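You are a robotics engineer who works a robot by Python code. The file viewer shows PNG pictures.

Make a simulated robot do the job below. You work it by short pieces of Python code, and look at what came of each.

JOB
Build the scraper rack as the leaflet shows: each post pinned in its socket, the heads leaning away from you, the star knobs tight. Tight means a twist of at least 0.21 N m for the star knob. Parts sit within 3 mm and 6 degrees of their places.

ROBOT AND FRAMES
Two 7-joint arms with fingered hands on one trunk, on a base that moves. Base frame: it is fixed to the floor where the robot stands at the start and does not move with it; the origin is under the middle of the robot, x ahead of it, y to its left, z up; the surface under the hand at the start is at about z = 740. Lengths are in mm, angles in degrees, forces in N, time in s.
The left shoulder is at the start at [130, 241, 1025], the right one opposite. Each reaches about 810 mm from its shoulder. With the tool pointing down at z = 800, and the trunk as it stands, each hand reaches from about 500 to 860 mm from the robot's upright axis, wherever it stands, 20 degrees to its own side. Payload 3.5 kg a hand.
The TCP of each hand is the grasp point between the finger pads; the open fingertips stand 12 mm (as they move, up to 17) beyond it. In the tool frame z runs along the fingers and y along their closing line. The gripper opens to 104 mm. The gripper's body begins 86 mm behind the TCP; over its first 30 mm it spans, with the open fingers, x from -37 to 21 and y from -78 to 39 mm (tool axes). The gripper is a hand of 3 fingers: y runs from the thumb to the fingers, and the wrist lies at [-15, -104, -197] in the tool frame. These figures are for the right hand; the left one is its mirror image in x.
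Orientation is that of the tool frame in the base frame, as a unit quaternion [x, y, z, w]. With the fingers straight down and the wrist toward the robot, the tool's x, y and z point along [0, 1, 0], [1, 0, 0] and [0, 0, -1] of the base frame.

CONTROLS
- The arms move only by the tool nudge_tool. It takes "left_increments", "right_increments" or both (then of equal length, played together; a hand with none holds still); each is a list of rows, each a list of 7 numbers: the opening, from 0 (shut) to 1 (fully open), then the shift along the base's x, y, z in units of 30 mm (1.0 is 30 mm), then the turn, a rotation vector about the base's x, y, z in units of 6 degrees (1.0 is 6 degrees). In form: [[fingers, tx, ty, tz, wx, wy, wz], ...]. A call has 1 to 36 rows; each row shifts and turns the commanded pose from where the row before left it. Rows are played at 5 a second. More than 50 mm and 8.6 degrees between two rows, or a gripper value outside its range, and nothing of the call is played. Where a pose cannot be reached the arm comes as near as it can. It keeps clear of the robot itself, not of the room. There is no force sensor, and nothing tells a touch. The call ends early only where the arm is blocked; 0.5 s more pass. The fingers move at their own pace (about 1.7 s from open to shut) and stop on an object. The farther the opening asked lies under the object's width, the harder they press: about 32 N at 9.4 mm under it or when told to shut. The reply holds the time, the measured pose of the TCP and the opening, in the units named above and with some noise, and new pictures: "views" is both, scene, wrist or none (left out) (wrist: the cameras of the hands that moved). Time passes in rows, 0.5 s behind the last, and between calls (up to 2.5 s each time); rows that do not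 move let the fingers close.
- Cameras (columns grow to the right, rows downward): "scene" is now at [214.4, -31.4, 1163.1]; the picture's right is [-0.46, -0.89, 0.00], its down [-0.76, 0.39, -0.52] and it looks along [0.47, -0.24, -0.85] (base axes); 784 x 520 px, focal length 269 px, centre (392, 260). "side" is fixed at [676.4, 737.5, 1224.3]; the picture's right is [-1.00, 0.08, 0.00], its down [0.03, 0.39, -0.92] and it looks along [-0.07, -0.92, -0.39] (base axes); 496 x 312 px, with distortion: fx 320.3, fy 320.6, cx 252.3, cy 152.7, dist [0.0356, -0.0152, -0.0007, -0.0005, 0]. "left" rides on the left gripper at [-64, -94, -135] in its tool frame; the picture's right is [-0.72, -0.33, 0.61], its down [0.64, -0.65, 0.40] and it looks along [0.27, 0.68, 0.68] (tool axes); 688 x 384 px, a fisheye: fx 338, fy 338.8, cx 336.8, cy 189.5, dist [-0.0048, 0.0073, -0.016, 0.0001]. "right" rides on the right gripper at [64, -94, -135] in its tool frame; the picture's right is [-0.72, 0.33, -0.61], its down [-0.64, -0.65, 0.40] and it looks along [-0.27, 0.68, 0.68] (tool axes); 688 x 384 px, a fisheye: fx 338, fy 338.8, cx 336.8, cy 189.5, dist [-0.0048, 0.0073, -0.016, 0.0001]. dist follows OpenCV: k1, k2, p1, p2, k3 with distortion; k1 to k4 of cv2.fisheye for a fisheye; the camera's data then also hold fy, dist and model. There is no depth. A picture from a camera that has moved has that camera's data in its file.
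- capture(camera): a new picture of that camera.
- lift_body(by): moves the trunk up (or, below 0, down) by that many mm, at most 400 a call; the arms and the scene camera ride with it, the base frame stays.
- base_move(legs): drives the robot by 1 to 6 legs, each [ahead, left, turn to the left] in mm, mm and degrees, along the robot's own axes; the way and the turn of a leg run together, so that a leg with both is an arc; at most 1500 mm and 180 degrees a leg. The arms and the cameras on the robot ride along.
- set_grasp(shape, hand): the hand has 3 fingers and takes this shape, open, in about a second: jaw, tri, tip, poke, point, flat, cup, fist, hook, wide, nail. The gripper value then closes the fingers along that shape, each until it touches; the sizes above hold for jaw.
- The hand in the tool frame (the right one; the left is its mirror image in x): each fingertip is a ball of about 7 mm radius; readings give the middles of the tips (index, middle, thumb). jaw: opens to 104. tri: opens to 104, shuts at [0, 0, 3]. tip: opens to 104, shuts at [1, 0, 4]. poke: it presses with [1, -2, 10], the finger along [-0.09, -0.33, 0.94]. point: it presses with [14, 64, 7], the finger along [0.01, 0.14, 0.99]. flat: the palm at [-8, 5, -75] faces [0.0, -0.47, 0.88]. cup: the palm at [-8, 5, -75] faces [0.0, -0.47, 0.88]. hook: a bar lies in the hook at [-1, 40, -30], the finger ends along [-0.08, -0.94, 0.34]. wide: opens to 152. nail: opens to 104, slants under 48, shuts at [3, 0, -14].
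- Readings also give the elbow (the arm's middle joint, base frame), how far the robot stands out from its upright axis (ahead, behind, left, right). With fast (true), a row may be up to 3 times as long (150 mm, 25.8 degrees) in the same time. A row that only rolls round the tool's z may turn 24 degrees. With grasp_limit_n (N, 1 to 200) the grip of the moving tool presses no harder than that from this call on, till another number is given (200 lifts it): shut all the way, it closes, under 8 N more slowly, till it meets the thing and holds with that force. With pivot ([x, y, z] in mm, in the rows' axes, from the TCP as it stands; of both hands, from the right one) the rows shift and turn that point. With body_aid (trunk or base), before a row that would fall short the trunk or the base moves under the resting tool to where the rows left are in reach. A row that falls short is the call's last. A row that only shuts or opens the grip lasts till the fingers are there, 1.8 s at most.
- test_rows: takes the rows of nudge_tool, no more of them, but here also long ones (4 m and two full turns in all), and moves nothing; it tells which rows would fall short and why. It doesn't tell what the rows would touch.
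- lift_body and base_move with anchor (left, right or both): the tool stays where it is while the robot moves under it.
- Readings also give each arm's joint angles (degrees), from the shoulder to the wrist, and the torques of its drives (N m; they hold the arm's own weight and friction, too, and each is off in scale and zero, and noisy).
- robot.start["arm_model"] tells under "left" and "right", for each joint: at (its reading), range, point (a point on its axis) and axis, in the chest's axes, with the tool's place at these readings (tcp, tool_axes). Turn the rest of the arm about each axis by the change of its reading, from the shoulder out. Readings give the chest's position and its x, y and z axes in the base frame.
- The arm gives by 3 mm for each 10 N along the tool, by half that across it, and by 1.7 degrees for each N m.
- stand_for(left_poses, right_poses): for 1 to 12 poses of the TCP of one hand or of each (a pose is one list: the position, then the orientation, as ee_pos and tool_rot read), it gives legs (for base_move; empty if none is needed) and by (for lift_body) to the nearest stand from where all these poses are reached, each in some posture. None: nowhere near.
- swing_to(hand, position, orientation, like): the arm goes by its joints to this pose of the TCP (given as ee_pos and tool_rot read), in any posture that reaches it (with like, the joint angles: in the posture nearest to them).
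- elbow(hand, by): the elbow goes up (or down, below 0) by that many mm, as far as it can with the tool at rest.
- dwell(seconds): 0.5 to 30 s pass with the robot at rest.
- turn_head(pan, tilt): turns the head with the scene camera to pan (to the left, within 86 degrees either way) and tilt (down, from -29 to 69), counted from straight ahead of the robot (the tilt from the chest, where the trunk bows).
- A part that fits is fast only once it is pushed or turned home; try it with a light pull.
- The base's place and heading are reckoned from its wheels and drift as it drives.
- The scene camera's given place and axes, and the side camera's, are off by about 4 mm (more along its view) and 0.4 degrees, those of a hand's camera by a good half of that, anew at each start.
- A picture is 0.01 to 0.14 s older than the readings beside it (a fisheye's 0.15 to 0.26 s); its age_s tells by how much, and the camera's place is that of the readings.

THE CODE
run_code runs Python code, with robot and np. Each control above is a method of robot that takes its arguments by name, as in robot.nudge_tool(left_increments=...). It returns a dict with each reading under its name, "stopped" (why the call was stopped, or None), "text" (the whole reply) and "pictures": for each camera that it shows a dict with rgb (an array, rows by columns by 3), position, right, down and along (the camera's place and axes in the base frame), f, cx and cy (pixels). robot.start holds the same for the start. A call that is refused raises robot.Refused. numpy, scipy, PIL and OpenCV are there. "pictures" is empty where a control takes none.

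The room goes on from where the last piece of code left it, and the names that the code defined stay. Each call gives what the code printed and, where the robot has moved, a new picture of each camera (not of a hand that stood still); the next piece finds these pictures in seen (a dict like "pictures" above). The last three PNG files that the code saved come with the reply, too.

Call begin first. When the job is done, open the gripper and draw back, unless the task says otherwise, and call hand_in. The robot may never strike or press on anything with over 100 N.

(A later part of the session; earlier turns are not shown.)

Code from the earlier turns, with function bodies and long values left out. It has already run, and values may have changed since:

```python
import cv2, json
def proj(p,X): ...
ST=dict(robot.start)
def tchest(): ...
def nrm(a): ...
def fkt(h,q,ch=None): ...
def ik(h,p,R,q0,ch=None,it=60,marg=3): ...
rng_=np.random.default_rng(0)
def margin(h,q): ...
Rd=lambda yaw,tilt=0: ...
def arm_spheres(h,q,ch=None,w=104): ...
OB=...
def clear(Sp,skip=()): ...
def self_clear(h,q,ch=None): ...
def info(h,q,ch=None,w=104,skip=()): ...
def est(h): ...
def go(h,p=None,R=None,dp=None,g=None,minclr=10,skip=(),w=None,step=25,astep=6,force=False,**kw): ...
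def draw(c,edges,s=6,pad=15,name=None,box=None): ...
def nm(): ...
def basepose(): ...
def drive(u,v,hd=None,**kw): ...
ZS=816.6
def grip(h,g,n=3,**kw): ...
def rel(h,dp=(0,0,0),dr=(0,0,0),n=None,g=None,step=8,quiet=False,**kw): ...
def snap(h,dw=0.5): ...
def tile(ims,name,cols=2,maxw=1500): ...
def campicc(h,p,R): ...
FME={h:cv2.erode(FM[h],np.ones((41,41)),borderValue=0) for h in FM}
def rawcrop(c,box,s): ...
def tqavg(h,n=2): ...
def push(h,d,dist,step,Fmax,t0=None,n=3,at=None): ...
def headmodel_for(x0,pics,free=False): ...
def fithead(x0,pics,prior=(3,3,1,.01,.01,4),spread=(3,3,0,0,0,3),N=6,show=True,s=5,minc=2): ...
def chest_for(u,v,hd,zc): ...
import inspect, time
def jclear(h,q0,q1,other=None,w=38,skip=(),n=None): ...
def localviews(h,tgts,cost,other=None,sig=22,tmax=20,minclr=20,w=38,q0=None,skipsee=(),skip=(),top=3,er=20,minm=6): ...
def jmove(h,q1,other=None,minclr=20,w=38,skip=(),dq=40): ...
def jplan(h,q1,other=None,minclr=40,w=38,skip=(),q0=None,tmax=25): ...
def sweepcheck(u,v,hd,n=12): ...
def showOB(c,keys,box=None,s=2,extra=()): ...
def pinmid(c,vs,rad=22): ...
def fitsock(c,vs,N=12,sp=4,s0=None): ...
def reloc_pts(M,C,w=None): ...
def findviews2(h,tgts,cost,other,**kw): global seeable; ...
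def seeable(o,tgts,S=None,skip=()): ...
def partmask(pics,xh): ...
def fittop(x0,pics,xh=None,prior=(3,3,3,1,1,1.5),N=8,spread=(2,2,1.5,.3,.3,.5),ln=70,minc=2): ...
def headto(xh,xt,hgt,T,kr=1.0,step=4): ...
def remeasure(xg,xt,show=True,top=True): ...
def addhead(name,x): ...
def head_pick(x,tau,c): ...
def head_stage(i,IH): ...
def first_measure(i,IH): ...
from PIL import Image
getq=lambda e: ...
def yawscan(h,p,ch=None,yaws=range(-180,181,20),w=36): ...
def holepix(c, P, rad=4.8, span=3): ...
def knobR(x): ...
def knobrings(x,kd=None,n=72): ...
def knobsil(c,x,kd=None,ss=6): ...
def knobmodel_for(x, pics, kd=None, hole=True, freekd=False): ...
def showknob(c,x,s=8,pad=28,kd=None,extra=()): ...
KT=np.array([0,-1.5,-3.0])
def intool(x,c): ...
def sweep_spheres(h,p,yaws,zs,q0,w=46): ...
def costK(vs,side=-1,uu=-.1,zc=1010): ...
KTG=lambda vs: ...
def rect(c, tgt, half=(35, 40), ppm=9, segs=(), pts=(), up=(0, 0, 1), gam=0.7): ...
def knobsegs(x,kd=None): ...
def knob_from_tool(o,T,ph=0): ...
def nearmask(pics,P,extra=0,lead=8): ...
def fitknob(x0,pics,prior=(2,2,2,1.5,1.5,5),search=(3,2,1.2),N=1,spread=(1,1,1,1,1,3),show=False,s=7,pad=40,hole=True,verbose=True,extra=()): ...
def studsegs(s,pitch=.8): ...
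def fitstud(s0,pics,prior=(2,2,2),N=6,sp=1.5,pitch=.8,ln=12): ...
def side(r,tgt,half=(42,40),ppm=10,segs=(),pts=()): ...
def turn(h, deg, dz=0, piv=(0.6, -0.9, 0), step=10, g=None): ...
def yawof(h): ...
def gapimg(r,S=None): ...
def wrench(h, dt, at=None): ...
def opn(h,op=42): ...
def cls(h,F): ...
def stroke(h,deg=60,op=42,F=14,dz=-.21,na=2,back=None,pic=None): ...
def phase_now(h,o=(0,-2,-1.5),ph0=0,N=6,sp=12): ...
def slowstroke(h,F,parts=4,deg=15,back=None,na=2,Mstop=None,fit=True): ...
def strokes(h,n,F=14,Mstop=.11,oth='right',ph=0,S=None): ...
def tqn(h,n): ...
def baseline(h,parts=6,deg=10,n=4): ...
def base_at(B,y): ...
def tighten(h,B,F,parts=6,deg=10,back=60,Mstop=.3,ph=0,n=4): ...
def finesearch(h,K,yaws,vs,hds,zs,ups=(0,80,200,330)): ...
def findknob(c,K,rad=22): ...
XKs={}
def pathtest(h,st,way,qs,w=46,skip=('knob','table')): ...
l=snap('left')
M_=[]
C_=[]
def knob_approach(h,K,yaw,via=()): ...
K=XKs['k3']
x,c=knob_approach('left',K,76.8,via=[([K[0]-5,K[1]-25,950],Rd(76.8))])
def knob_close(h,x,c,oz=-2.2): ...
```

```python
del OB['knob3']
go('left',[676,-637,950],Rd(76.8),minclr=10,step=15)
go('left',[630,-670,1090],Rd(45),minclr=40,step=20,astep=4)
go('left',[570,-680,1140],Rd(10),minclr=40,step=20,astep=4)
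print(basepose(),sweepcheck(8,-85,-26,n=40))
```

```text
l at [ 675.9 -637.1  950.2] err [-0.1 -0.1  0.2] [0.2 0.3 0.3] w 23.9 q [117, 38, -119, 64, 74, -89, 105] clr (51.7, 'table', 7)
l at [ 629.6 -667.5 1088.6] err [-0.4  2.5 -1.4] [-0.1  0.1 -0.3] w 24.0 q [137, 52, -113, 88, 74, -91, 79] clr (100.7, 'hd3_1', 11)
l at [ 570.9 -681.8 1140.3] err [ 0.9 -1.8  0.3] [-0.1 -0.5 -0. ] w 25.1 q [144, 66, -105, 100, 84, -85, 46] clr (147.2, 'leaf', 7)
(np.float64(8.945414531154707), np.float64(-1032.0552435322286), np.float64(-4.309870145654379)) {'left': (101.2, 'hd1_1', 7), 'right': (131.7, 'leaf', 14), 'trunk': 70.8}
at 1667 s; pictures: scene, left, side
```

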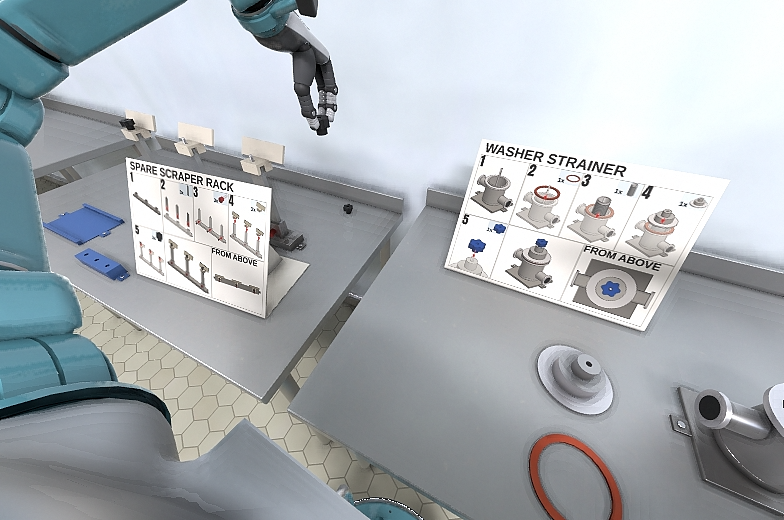

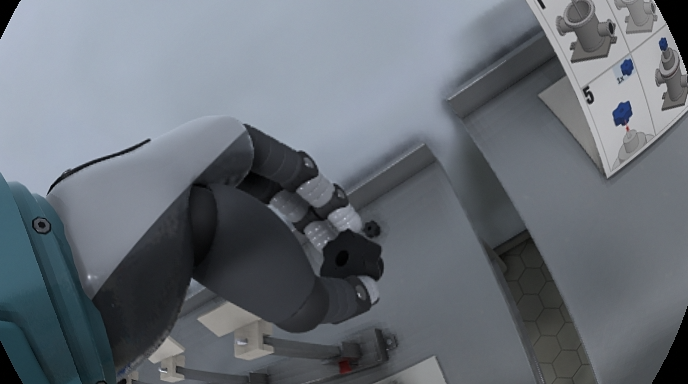

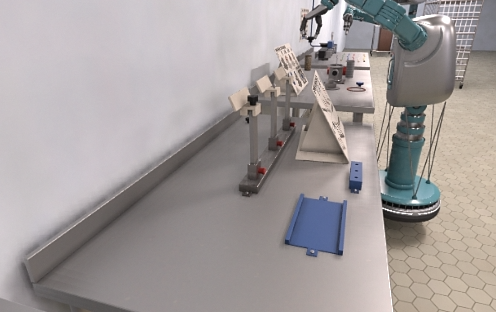

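```python
def sweep_ch(h,p,ch,yaws=(0,15,30,15,0,-20,-40,-60,-80,-100,-120,-140),zs=(1070,1040,1015),q0=(133,33,-116,104,76,-80,97),w=46):
    S=[];q=np.array(q0,float);em=0;mm=99
    for y in yaws:
        for z in zs:
            q,e=ik(h,np.array([p[0],p[1],z],float),Rd(y),q,ch);S.append(arm_spheres(h,q,ch,w));em=max(em,e);mm=min(mm,margin(h,q))
    S=np.vstack(S);print('err',round(em,1),'margin',round(mm),'clear',clear(S,('hd','stud','post','kn')));return S
for st in((15,-85,-26,1133),(15,-140,-18,1133)):
    ch=chest_for(*st);print(st);ex=sweep_ch('left',[616,-171],ch)
    V_=findviews2('right',KTG(-171),costK(-171),ex,minclr=18,ch=ch,nmax=5,tmax=25)
```

```text
(15, -85, -26, 1133)
err 0.2 margin 12 clear (77.4, 'leaf', 1544)
0 71 cam [ 557. -341. 1032.] tcp [ 500. -179. 1077.] z [0.35 0.85 0.39] q=[69, 5, -43, 73, -55, 81, -19] m=28 hand=(20.1, 'leaf', 26) arm=(21.4, 'leaf', 14) self=99 el=[ 230. -462.  981.]
1 77 cam [ 605. -336. 1052.] tcp [ 501. -193. 1068.] z [0.08 0.99 0.11] q=[107, -6, -112, 32, 5, 105, -43] m=10 hand=(24.0, 'leaf', 6) arm=(67.4, 'leaf', 13) self=73 el=[ 286. -421. 1143.]
2 85 cam [ 578. -491. 1014.] tcp [ 673. -357. 1079.] z [0.94 0.33 0.02] q=[108, 12, -118, 45, 34, 55, -19] m=29 hand=(27.8, 'leaf', 27) arm=(39.5, 'leaf', 14) self=117 el=[ 247. -508. 1149.]
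3 88 cam [ 547. -391. 1051.] tcp [ 526. -217. 1078.] z [ 0.52  0.85 -0.06] q=[79, 5, -43, 65, -59, 88, 16] m=27 hand=(33.3, 'leaf', 27) arm=(72.2, 'leaf', 13) self=107 el=[ 249. -474. 1032.]
4 89 cam [ 567. -453. 1056.] tcp [ 700. -337. 1079.] z [1.   0.03 0.01] q=[79, 5, -43, 66, 78, -44, -138] m=28 hand=(41.5, 'leaf', 27) arm=(71.7, 'leaf', 13) self=108 el=[ 248. -476. 1030.]
tried 92
(15, -140, -18, 1133)
err 0.2 margin 6 clear (77.4, 'leaf', 1544)
0 63 cam [ 591. -334. 1036.] tcp [ 507. -183. 1077.] z [0.2  0.96 0.17] q=[110, 11, -112, 64, 13, 79, -39] m=34 hand=(33.2, 'leaf', 21) arm=(54.9, 'leaf', 13) self=112 el=[ 306. -520. 1161.]
1 73 cam [ 613. -368. 1052.] tcp [ 519. -220. 1081.] z [0.14 0.96 0.25] q=[108, 13, -110, 58, 8, 84, -50] m=31 hand=(19.3, 'leaf', 6) arm=(57.0, 'leaf', 13) self=118 el=[ 302. -529. 1153.]
2 77 cam [ 561. -344. 1033.] tcp [ 720. -264. 1037.] z [ 0.62  0.51 -0.6 ] q=[107, 7, -117, 49, -131, -32, -132] m=30 hand=(19.2, 'hd3_1', 23) arm=(29.0, 'stud3', 14) self=104 el=[ 315. -500. 1144.]
3 78 cam [ 548. -359. 1024.] tcp [ 507. -193. 1072.] z [0.45 0.87 0.2 ] q=[117, 20, -121, 86, 28, 57, -51] m=26 hand=(20.9, 'leaf', 27) arm=(35.5, 'leaf', 14) self=135 el=[ 278. -562. 1190.]
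4 79 cam [ 602. -378. 1056.] tcp [ 491. -240. 1046.] z [ 0.03  1.   -0.06] q=[112, 12, -112, 58, -4, 91, -40] m=24 hand=(18.4, 'leaf', 0) arm=(82.5, 'leaf', 13) self=114 el=[ 302. -525. 1173.]
tried 68
at 1667 s; pictures: none, as the robot has not moved
```

```python
print(sweepcheck(6,-120,-21,n=40))
drive(6,-120,-21)
print(est('left')[0])
go('left',[600,-75,1110],Rd(0),minclr=30,step=20,astep=4)
l=snap('left');m2=pinmid(l,-171,34);m2=pinmid(l,m2[1],22);print(m2)
s2,im2=fitsock(l,-171,sp=2,s0=[m2[0]+25.3,m2[1],ZS]);m3=pinmid(l,m2[1]-245.5,22);print(s2,m3)
tile([im2,l['rgb']],nm())
```

```text
{'left': (101.2, 'hd1_1', 7), 'right': (134.3, 'leaf', 14), 'trunk': 78.1}
l p [ 652.    61.  1140.3] z [0.006, -0.005, -1.0] y [0.99, -0.139, 0.007] w 25.2 q [144, 66, -105, 100, 84, -85, 46] el [ 390.  294. 1231.]
r p [ 338.4 -467.1 1145.2] z [0.24, 0.488, -0.839] y [0.272, 0.796, 0.54] w 36.8 q [130, 71, -103, 98, -16, 70, 109] el [   5. -648. 1186.]
base [ 10. -99.] -22.2 chest [  76. -123. 1136.] t 1673.3
[ 651.53   60.84 1139.71]
l at [ 600.4  -73.3 1112.2] err [0.4 1.7 2.2] [-0.1 -0.3  0.2] w 23.2 q [141, 47, -104, 108, 83, -90, 80] clr (80.0, 'hd2_1', 0)
[ 588.77 -161.4   789.3 ]
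[(215, [-2.9, 9.5, 0.1]), (214, [-2.9, 9.5, 0.1]), (214, [-2.9, 9.5, 0.1]), (210, [-4.6, 9.6, 0.0]), (209, [-2.7, 9.5, 0.1])]
[ 612.06 -161.49  816.67] [ 587.96 -407.03  789.3 ]
at 1677 s; pictures: scene, right, left, side, p0161.png
```

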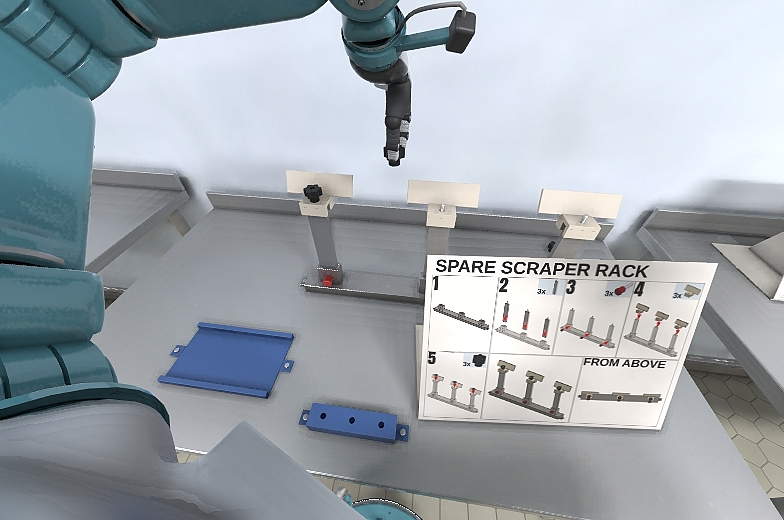

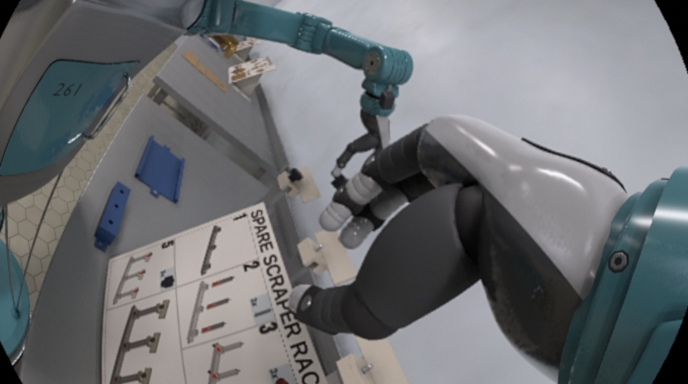

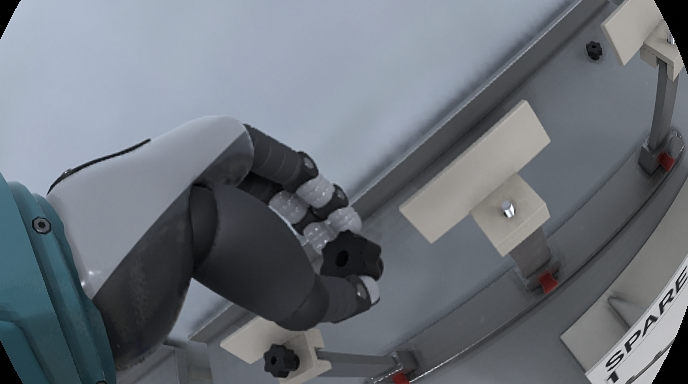

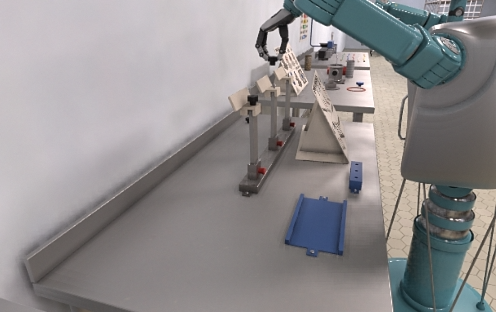

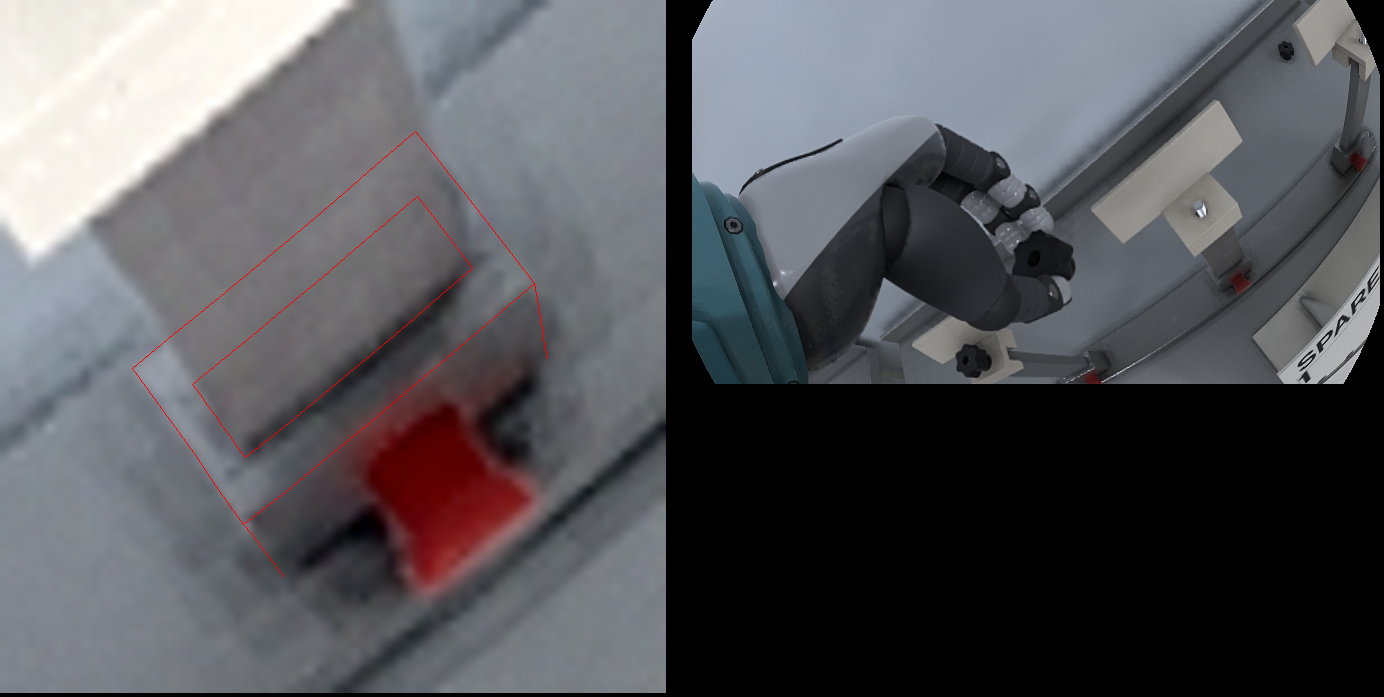

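```python
f,fp=reloc_pts([[(s2[0]+m2[0]+25.15)/2,s2[1]],[m3[0]+25.15,m3[1]]],[[615,-171],[615,-416.5]],[3,1]);print(basepose())
l=fp(l);vs=-171
xh=fithead([617,-171,995,0,4,0],[l],prior=(4,4,1,1,2,2),N=8,spread=(2,2,0,0,0,1),show=False)
addhead('hd2',np.r_[xh[0],xh[1],994.5,0,3,0]);addhead('hd3',np.array([617,-416.5,994.5,0,3,0]))
exk=sweep_ch('left',[616,vs],tchest(),q0=ST['left_joint angles'])
VH=findviews2('right',KTG(vs),costK(vs),exk,minclr=20,nmax=8)
```

```text
shift [-1.98  9.5 ] yaw 0.03 res [[0.0, 0.0], [0.0, -0.0]]
(np.float64(12.326246451213375), np.float64(-108.7116040934528), np.float64(-22.237117128943098))
[1357, 1357, 1357, 1356, 1356, 1356, 1356, 1354]
fit [ 617.16 -170.86  996.73   -0.46    6.89   -0.71] sd [0.07 0.05 0.12 0.15 0.14 0.1 ] n 227 med 0.26
err 0.2 margin 7 clear (77.4, 'leaf', 1544)
0 84 cam [ 561. -294. 1052.] tcp [ 725. -229. 1068.] z [ 0.68  0.51 -0.53] q=[101, 0, -100, 41, 30, 27, 57] m=23 hand=(32.6, 'hd2_1', 18) arm=(41.6, 'leaf', 13) self=89 el=[ 297. -449. 1118.]
1 87 cam [ 536. -289. 1049.] tcp [ 709. -256. 1032.] z [ 0.65  0.32 -0.68] q=[115, 4, -124, 62, 96, 16, 14] m=23 hand=(26.2, 'leaf', 27) arm=(44.9, 'leaf', 14) self=94 el=[ 284. -473. 1181.]
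2 88 cam [ 558. -297. 1072.] tcp [ 718. -224. 1051.] z [ 0.52  0.53 -0.67] q=[106, -5, -112, 34, 24, 32, 82] m=18 hand=(22.0, 'hd2_1', 16) arm=(58.1, 'stud3', 14) self=77 el=[ 302. -428. 1137.]
3 93 cam [ 615. -380. 1099.] tcp [ 490. -255. 1079.] z [-0.12  0.98  0.12] q=[112, 3, -118, 38, 2, 107, -66] m=8 hand=(24.3, 'leaf', 6) arm=(96.7, 'leaf', 13) self=92 el=[ 288. -468. 1170.]
4 94 cam [ 584. -495. 1054.] tcp [ 598. -321. 1084.] z [ 0.68  0.73 -0.06] q=[109, 16, -107, 46, 5, 78, -13] m=37 hand=(53.2, 'leaf', 27) arm=(85.3, 'leaf', 14) self=127 el=[ 258. -528. 1156.]
5 95 cam [ 524. -387. 1074.] tcp [ 487. -214. 1067.] z [0.42 0.88 0.2 ] q=[71, 20, -48, 93, -64, 71, -11] m=43 hand=(23.6, 'leaf', 2) arm=(83.6, 'leaf', 14) self=142 el=[ 216. -540.  997.]
6 96 cam [ 610. -406. 1085.] tcp [ 497. -270. 1087.] z [-0.03  0.97  0.24] q=[106, 9, -104, 41, -4, 105, -59] m=10 hand=(26.1, 'leaf', 6) arm=(75.4, 'leaf', 13) self=109 el=[ 279. -495. 1144.]
7 96 cam [ 593. -466. 1039.] tcp [ 666. -311. 1084.] z [ 0.82  0.54 -0.19] q=[108, 6, -114, 31, 20, 70, 5] m=29 hand=(28.1, 'hd3_0', 27) arm=(76.1, 'leaf', 13) self=101 el=[ 285. -480. 1147.]
tried 98
at 1677 s; pictures: none, as the robot has not moved
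```

```python
def costK2(vs,uu=-.1,zc=1010):
    tc=np.array([616,vs,zc])
    return lambda cp:.25*np.linalg.norm(cp-tc)+1.5*np.degrees(np.arccos(np.clip(nrm(cp-tc)@nrm([uu,-1,0.0]),-1,1)))
seed=np.array([111,8,-110,55,8,86,-42.]);print(info('right',seed,w=38),campicc('right',*fkt('right',seed)[:2])['position'],jclear('right',seed,seed,exk,n=1))
QV=localviews('right',KTG(vs),costK2(vs),exk,sig=8,tmax=25,minclr=21,q0=seed,skipsee=('stud','post','nosph'),minm=10)
print(info('right',QV[0],w=38))
```

```text
q=[111, 8, -110, 55, 8, 86, -42] m=29 hand=(42.9, 'leaf', 6) arm=(81.6, 'leaf', 13) self=104 el=[ 279. -490. 1167.] [ 594.98 -349.3  1070.41] (np.float64(9.7), 'other', 0)
Traceback (most recent call last):
  File "code282", line 6, in <module>
    print(info('right',QV[0],w=38))
                       ~~^^^
IndexError: list index out of range
at 1677 s; pictures: none, as the robot has not moved
```

```python
def optview(h,tgts,cost,other,seed,minclr=22,tmax=25,w=38,ch=None,er=20):
    tgts=np.array(tgts,float);ch=tchest() if ch is None else ch;t0=time.time()
    FM=cv2.erode(FME[h].astype(np.uint8),np.ones((er+1,er+1),np.uint8),borderValue=0)>0;DT=cv2.distanceTransform((~FM).astype(np.uint8),cv2.DIST_L2,3)
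    def ev(q):
        p,R=fkt(h,q,ch)[:2];c=campicc(h,p,R);cs=cost(c['position']);uv=proj(c,tgts);ui=np.clip(uv,[0,0],[687,383]).astype(int)
        cs+=(DT[ui[:,1],ui[:,0]]+np.abs(uv-ui).sum(1)).max()+.02*np.linalg.norm(uv.mean(0)-[337,190])
        A=arm_spheres(h,q,ch,w);c1=clear(A)[0];c2=(np.linalg.norm(A[:,None,:3]-other[None,:,:3],axis=2)-A[:,None,3]-other[None,:,3]).min()
        cs+=5*max(0,minclr-c1)+5*max(0,minclr-c2)+3*max(0,12-margin(h,q))+3*max(0,25-self_clear(h,q,ch))
        if not seeable(c['position'],tgts,None,('stud','post')):cs+=40
        return cs,c['position'].round(),uv.mean(0).round(),c1,round(c2,1)
    q=np.array(seed,float);b=ev(q)
    while time.time()-t0<tmax:
        q2=q+rng_.normal(size=7)*rng_.choice([.5,1.5,4])*np.array([.6,.6,1,1,1.5,1.5,1.5])*(rng_.random(7)<.6);e=ev(q2)
        if e[0]<b[0]:q,b=q2,e
    print(b,info(h,q,ch,w));return q
qv=optview('right',KTG(vs),costK2(vs),exk,seed,tmax=20)
qv2=optview('right',KTG(vs),costK2(vs),exk,[110,11,-112,64,13,79,-39],tmax=20)
```

```text
(np.float64(57.75722398866976), array([ 583., -326., 1022.]), array([ 90., 259.]), 22.2, np.float64(22.2)) q=[106, 8, -109, 59, 11, 81, -40] m=31 hand=(22.2, 'leaf', 21) arm=(36.6, 'leaf', 14) self=106 el=[ 282. -489. 1141.]
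(np.float64(60.832931250040225), array([ 578., -316., 1028.]), array([ 82., 231.]), 25.1, np.float64(22.2)) q=[109, 8, -114, 64, 18, 74, -47] m=31 hand=(25.1, 'leaf', 21) arm=(34.7, 'leaf', 14) self=106 el=[ 280. -491. 1155.]
at 1677 s; pictures: none, as the robot has not moved
```

```python
r=snap('right')
showOB(r,['leaf','hd2_0','hd2_1','hd3_0','hd3_1','kn1'],box=(60,130,460,384),s=3)
oth=arm_spheres('left',ST['left_joint angles'],w=30)
qpre=optview('right',KTG(vs),costK2(vs),exk,qv2,minclr=45,tmax=10)
W=jplan('right',qpre,oth,minclr=40);print([np.round(w).astype(int).tolist() for w in W]);print(jclear('right',qpre,qv2,oth))
```

```text
(np.float64(155.1762081719527), array([ 566., -330., 1028.]), array([ 54., 291.]), 40.1, np.float64(38.8)) q=[109, 9, -112, 63, 13, 82, -36] m=32 hand=(40.1, 'leaf', 22) arm=(45.4, 'leaf', 14) self=109 el=[ 276. -498. 1157.]
via [ 124.   29. -103.   71.   17.   83.    2.] [ 464. -288. 1237.] (np.float64(105.7), 'other', 0) (40.1, 'leaf', 22)
[[124, 29, -103, 71, 17, 83, 2], [109, 9, -112, 63, 13, 82, -36]]
(25.1, 'leaf', 21)
at 1677 s; pictures: scene, side
```

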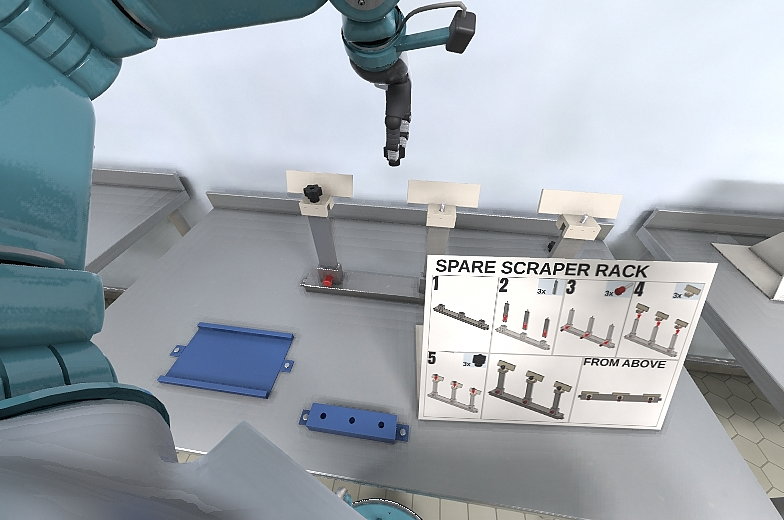

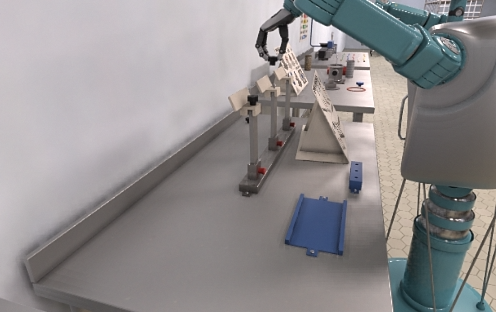

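```python
im=showOB(r,['leaf','hd2_0','hd2_1','hd3_0','hd3_1','kn1'],box=(60,130,460,384),s=3)
Image.fromarray(np.array(im)).save(nm())
```

```text
at 1677 s; pictures: p0162.png
```

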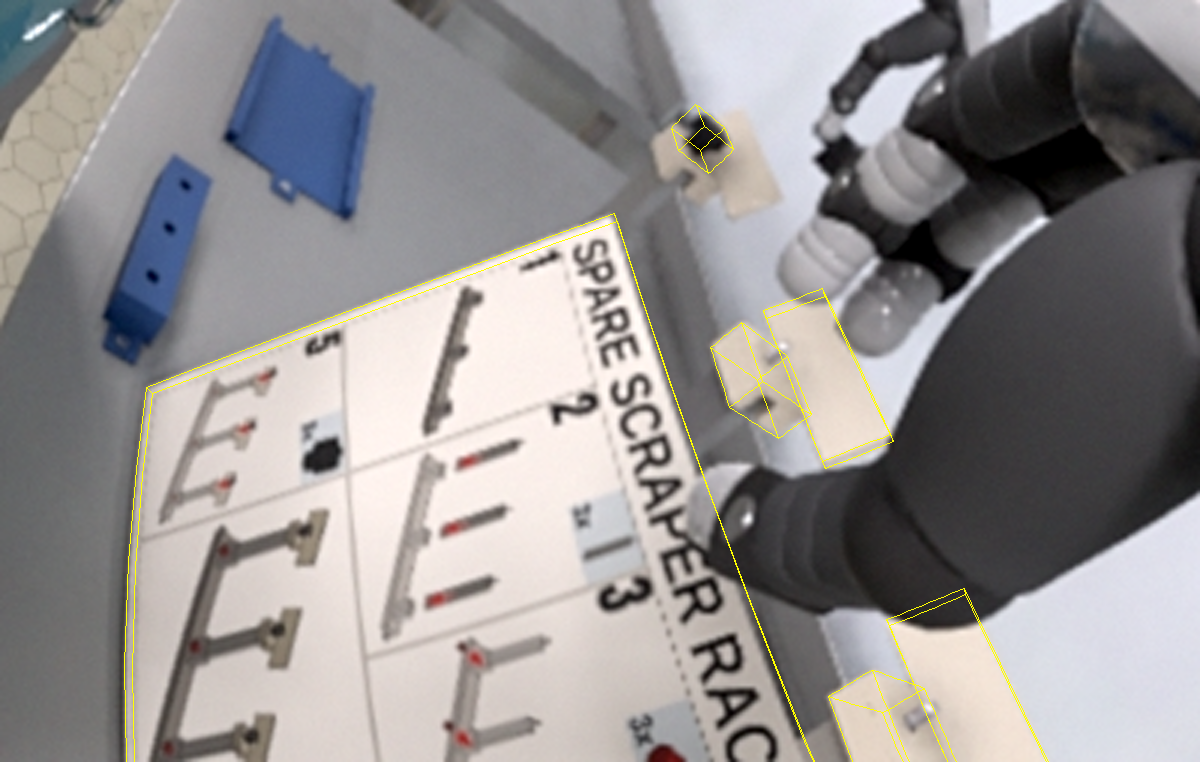

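```python
for w in W: jmove('right',w,other=oth,minclr=30)
print(jclear('right',ST['right_joint angles'],qv2,oth))
jmove('right',(qv2+qpre)/2,other=oth,minclr=20)
print(info('right',ST['right_joint angles'],w=38))
go('left',[610,vs+40,1075],Rd(20),minclr=20,step=15,astep=4)
l=snap('left');r=snap('right')
x0=knob_from_tool([1.0,-.8,-2],l['T'],2.5)
x=fitknob(x0,[l,r],N=5);print(intool(x,l))
xl=fitknob(x,[l],prior=(1,1,.1,.1,.1,3),N=2);xr=fitknob(x,[r],prior=(2,.1,2,.1,1.5,.1),N=5,spread=(1.5,0,1,0,0,0))
Sl=fitstud([616.5,vs,1010.5],[l],prior=(2,2,.1),N=10);Sr=fitstud([616,vs,1010.5],[r],prior=(2,.1,1.5),N=10)
tile([showknob(l,xl,s=7,pad=40),rect(r,xr[:3]-[0,0,13],segs=knobsegs(xr)),rect(l,Sl,(20,20),16,segs=studsegs(Sl),up=(1,0,0)),rect(r,Sr,(20,20),16,segs=studsegs(Sr))],nm())
```

```text
jpath (np.float64(105.7), 'other', 0)
r at [ 464.2 -287.8 1237.1] q [121, 29, -99, 71, 13, 82, 4]
jpath (43.9, 'leaf', 28)
r at [ 488.6 -176.4 1073.2] q [108, 10, -108, 64, 10, 81, -34]
(20.8, 'leaf', 21)
jpath (28.8, 'leaf', 21)
r at [ 500.7 -168.5 1070.9] q [108, 9, -112, 63, 15, 78, -41]
q=[108, 9, -112, 63, 15, 78, -41] m=32 hand=(28.4, 'leaf', 21) arm=(35.5, 'leaf', 14) self=107 el=[ 279. -494. 1152.]
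l at [ 610.  -130.1 1074.8] err [ 0.   0.9 -0.2] [-0.1  0.  -0.4] w 24.6 q [135, 32, -108, 99, 82, -96, 103] clr (43.4, 'hd2_1', 0)
knob [ 608.69 -130.64 1076.69    2.45    0.06  107.88] [955, 955, 955, 955, 955]
(array([ 0.24, -1.27, -2.07]), array([2.38, 0.73]), np.float64(1.6464825741535485))
knob [ 608.84 -130.63 1076.63    2.5     0.05  108.18] [367, 365]
knob [ 608.56 -130.62 1076.68    2.41   -0.07  107.87] [591, 591, 582, 573, 309]
stud [(72, [617.2, -171.9, 1010.1]), (72, [617.2, -171.9, 1010.2]), (71, [617.0, -172.0, 1010.5]), (70, [616.8, -172.1, 1011.1])]
stud [(101, [616.0, -172.4, 1009.0]), (100, [615.7, -173.1, 1009.1]), (95, [616.4, -171.5, 1010.6]), (93, [616.4, -171.3, 1008.9])]
at 1688 s; pictures: scene, right, left, side, p0163.png
```

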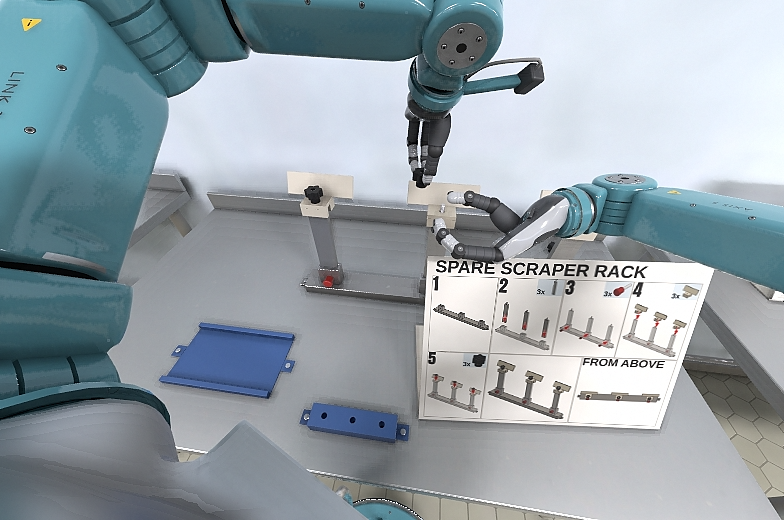

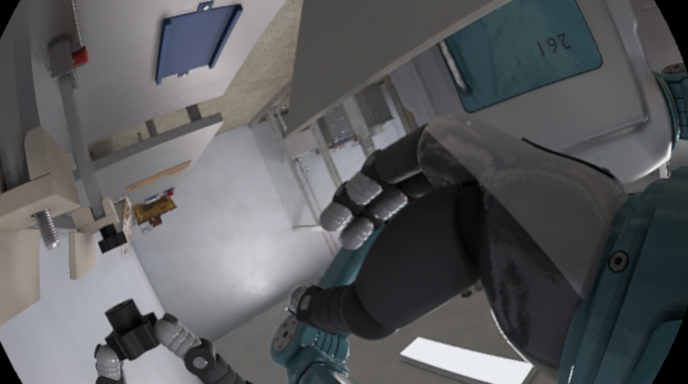

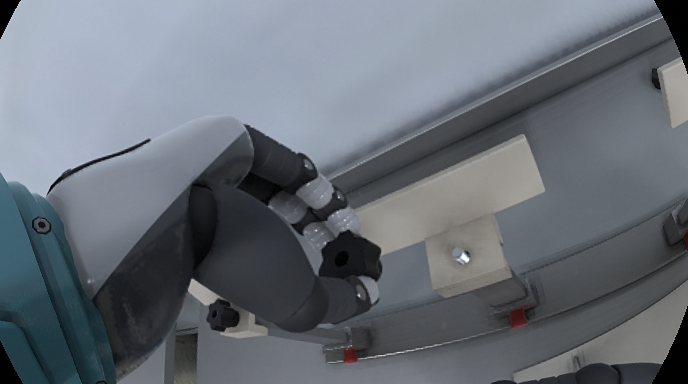

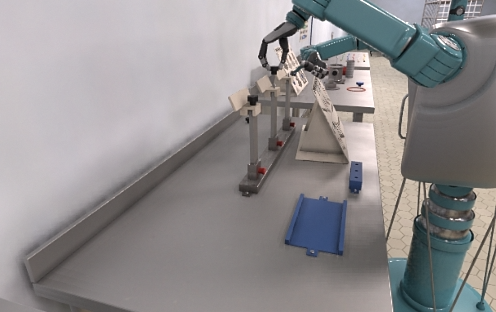

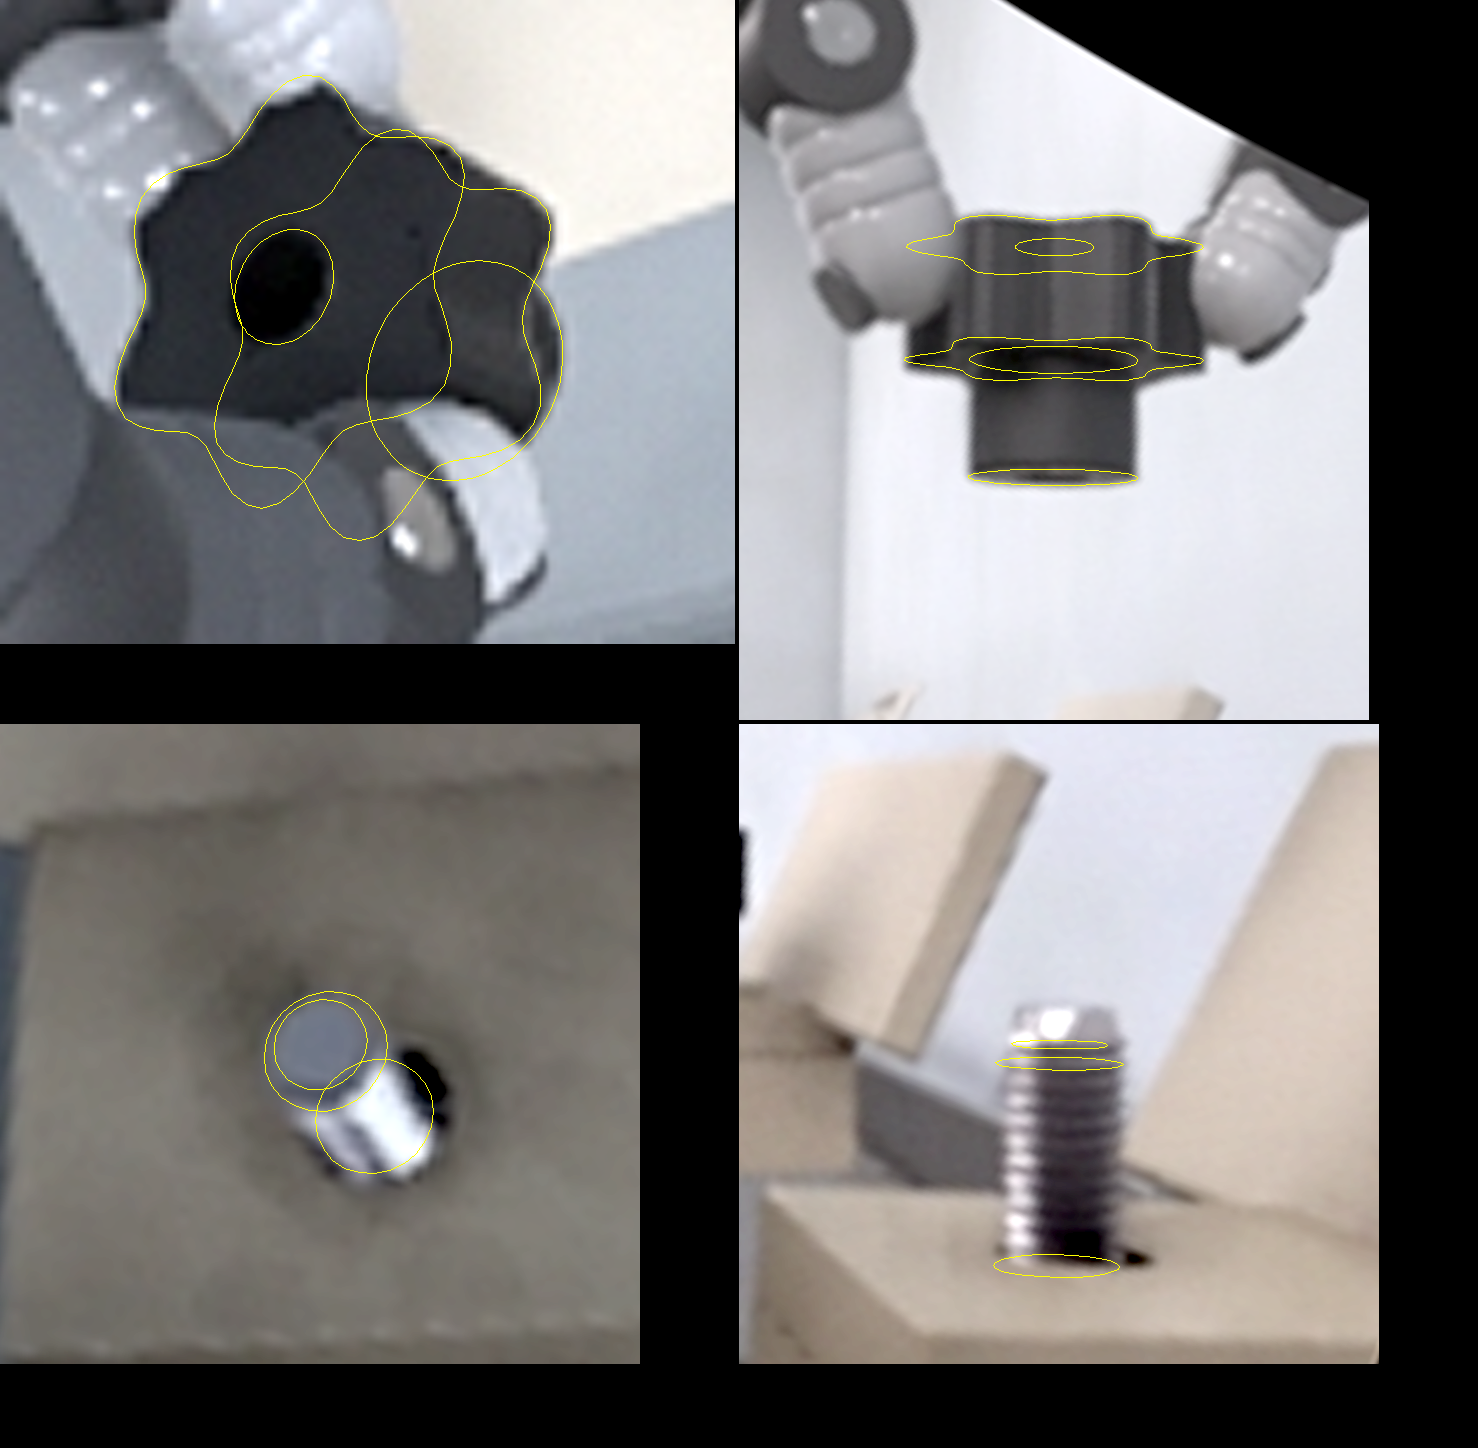

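```python
x0=knob_from_tool([1.2,-.8,-2],l['T'],2.0)
xl=fitknob(x0,[l],prior=(1,1,.1,.1,.1,3),N=3);OK_=intool(xl,l);print(OK_)
xh1=fithead([617,vs,996,0,5.5,-.5],[l],prior=(2,2,.5,1,1,1),N=4,spread=(1,1,0,0,0,1),show=False)
S1=np.array([616.8,-172.1,1011.1]);Sr=np.array([616.5,-172.1,1011.3])
d=S1+[0,0,32]-xl[:3];print(d)
rel('left',[d[0],d[1],-15],step=6);rel('left',[0,0,d[2]+15],step=4)
def over_stud(S1,Sr,xh1,OK_):
    l=snap('left');r=snap('right');x=knob_from_tool(OK_[0],l['T'],OK_[2])
    xl=fitknob(x,[l],prior=(1,1,.1,.1,.1,3),N=2);xr=fitknob(x,[r],prior=(2,.1,2,.1,1.5,.1),N=5,spread=(1.5,0,1,0,0,0))
    xh2=fithead(xh1,[l],prior=(2,2,.3,.3,.3,.3),N=3,spread=(1,1,0,0,0,0),show=False);Sl=S1+xh2[:3]-xh1[:3]
    print('left: knob-stud',xl[:3]-Sl,' right:',xr[:3]-Sr)
    tile([draw(l,headmodel_for(xh2,[l])(xh2,0),s=4,pad=8),rect(r,Sr+[0,0,10],(30,28),13,segs=knobsegs(xr)+studsegs(Sr))],nm());return xl,xr,Sl
xl,xr,Sl=over_stud(S1,Sr,xh1,OK_)
```

```text
knob [ 608.91 -130.16 1076.58    0.06   -0.05  107.17] [368, 358, 201]
(array([ 0.62, -0.9 , -1.95]), array([0.09, 0.03]), np.float64(2.3738442976662597))
[1540, 1540, 1540, 1540]
fit [ 617.57 -172.45  995.95    1.09    5.65    0.16] sd [0.05 0.04 0.09 0.11 0.13 0.07] n 249 med 0.3
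[  7.89 -41.94 -33.48]
l at [ 617.9 -172.8 1059.4] w 24.1 tq [12.57, 0.01, 5.26, -1.8, -0.68, -0.05, 0.09]
l at [ 617.8 -171.9 1039.4] w 24.1 tq [12.89, -1.1, 5.39, -2.13, -0.58, -0.11, 0.0]
knob [ 617.05 -171.81 1041.44    0.04    0.03  106.36] [406, 158]
knob [ 617.   -171.84 1041.49   -0.02    0.7   107.15] [553, 518, 518, 518, 518]
[1166, 1165, 895]
fit [ 617.54 -172.07  994.93    0.62    6.41   -0.25] sd [0.05 0.04 0.09 0.1  0.13 0.07] n 178 med 0.22
left: knob-stud [ 0.28 -0.09 31.37]  right: [ 0.5   0.26 30.19]
at 1692 s; pictures: scene, left, side, p0164.png
```

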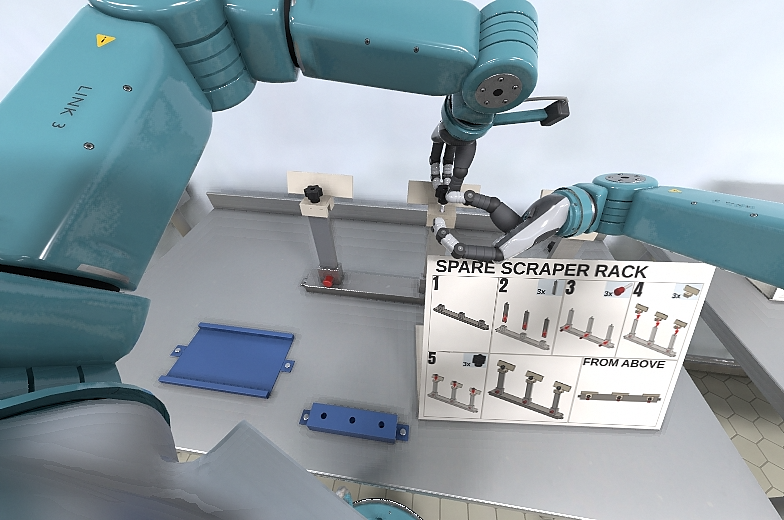

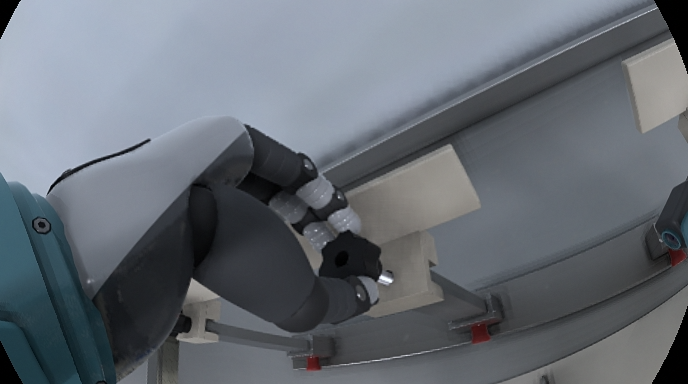

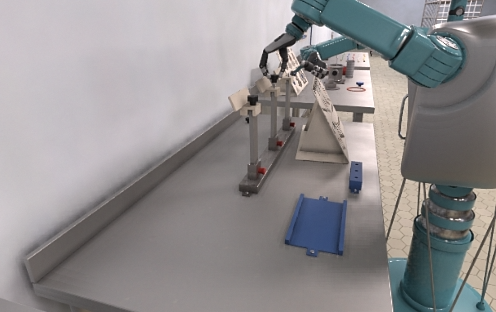

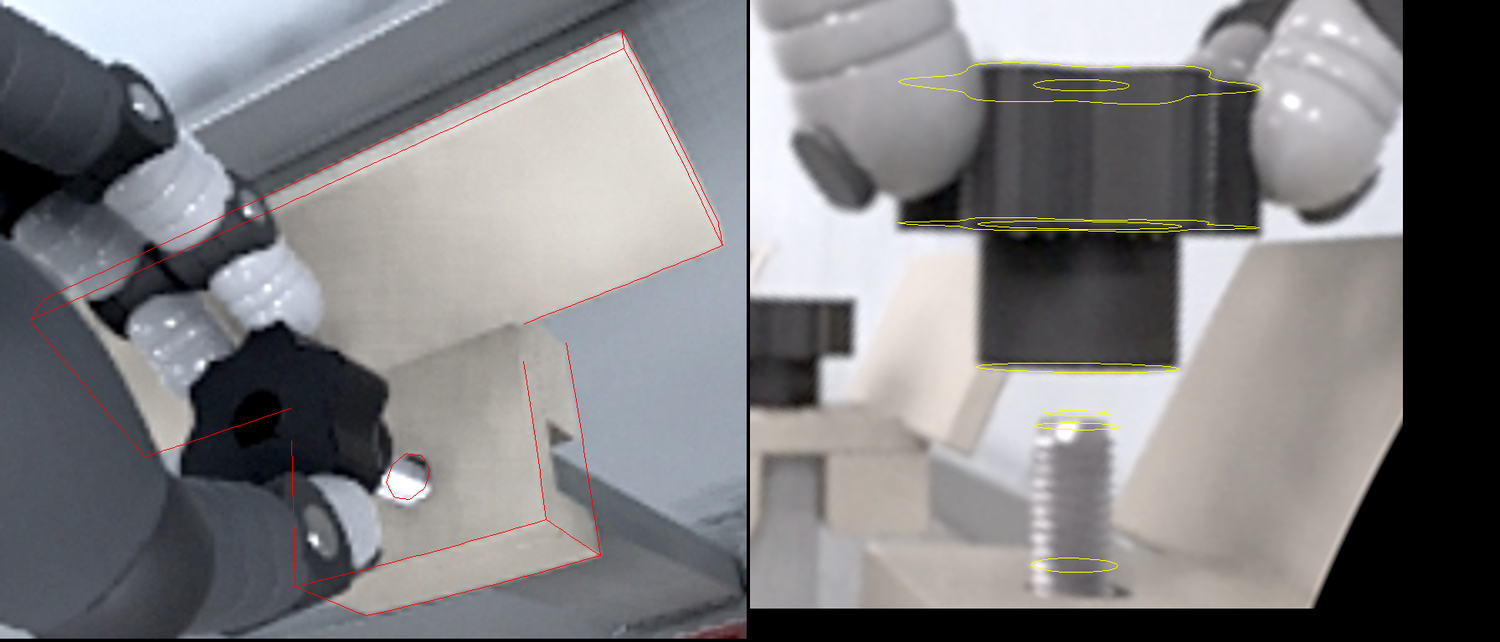

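```python
rel('left',[-.5,0,-1],n=2)
t0=tqavg('left',3)
s,F=push('left',[0,0,-1],12,1.5,2.5,t0)
if np.linalg.norm(F)<2.5:s,F=push('left',[0,0,-1],9,1,2.5,t0)
l=snap('left');r=snap('right')
xr=fitknob(knob_from_tool(OK_[0],l['T'],OK_[2]),[r],prior=(2,.1,2,.1,1.5,.1),N=5,spread=(1.5,0,1,0,0,0))
tile([rawcrop(l,(280,190,440,330),4.6),rect(r,Sr+[0,0,2],(30,28),12,segs=knobsegs(xr))],nm())
```

```text
l at [ 616.3 -172.8 1038.6] w 24.1 tq [12.55, -0.44, 4.93, -1.59, -0.73, -0.05, 0.14]
1.5 [ 616.5 -173.9 1038. ] F [ 0.9  0.1 -0.9] w 24.4
3.0 [ 616.8 -172.2 1036. ] F [ 0.3 -0.3 -0.5] w 24.4
4.5 [ 616.7 -173.  1034.6] F [-0.1  0.1 -0.6] w 24.1
6.0 [ 616.8 -173.2 1033.8] F [ 0.7 -0.  -0.9] w 23.8
7.5 [ 617.2 -172.2 1030.7] F [ 1.3 -0.  -1.4] w 23.8
9.0 [ 616.3 -173.5 1029.9] F [ 0.6  0.  -0.2] w 23.8
10.5 [ 617.1 -173.6 1027.5] F [ 0.7 -0.4 -0.7] w 23.8
12.0 [ 616.9 -172.3 1026.5] F [ 0.1 -0.4  0.3] w 23.8
1.0 [ 616.7 -172.3 1026.3] F [-0.1  0.   0.3] w 25.3
2.0 [ 617.1 -172.2 1026.1] F [ 0.5 -0.1 -0.7] w 25.0
3.0 [ 617.4 -173.8 1023.9] F [-0.2 -0.3  1. ] w 25.0
4.0 [ 617.4 -173.9 1023.8] F [-0.1 -0.3  0.1] w 24.8
5.0 [ 617.3 -173.4 1023.2] F [-0.2 -0.1 -1.8] w 24.8
6.0 [ 617.4 -173.7 1022.9] F [ 0.1 -0.  -3.9] w 25.5
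knob [ 616.15 -173.01 1025.63    0.03    0.62  107.16] [485, 483, 483, 482, 328]
at 1707 s; pictures: scene, left, side, p0165.png
```

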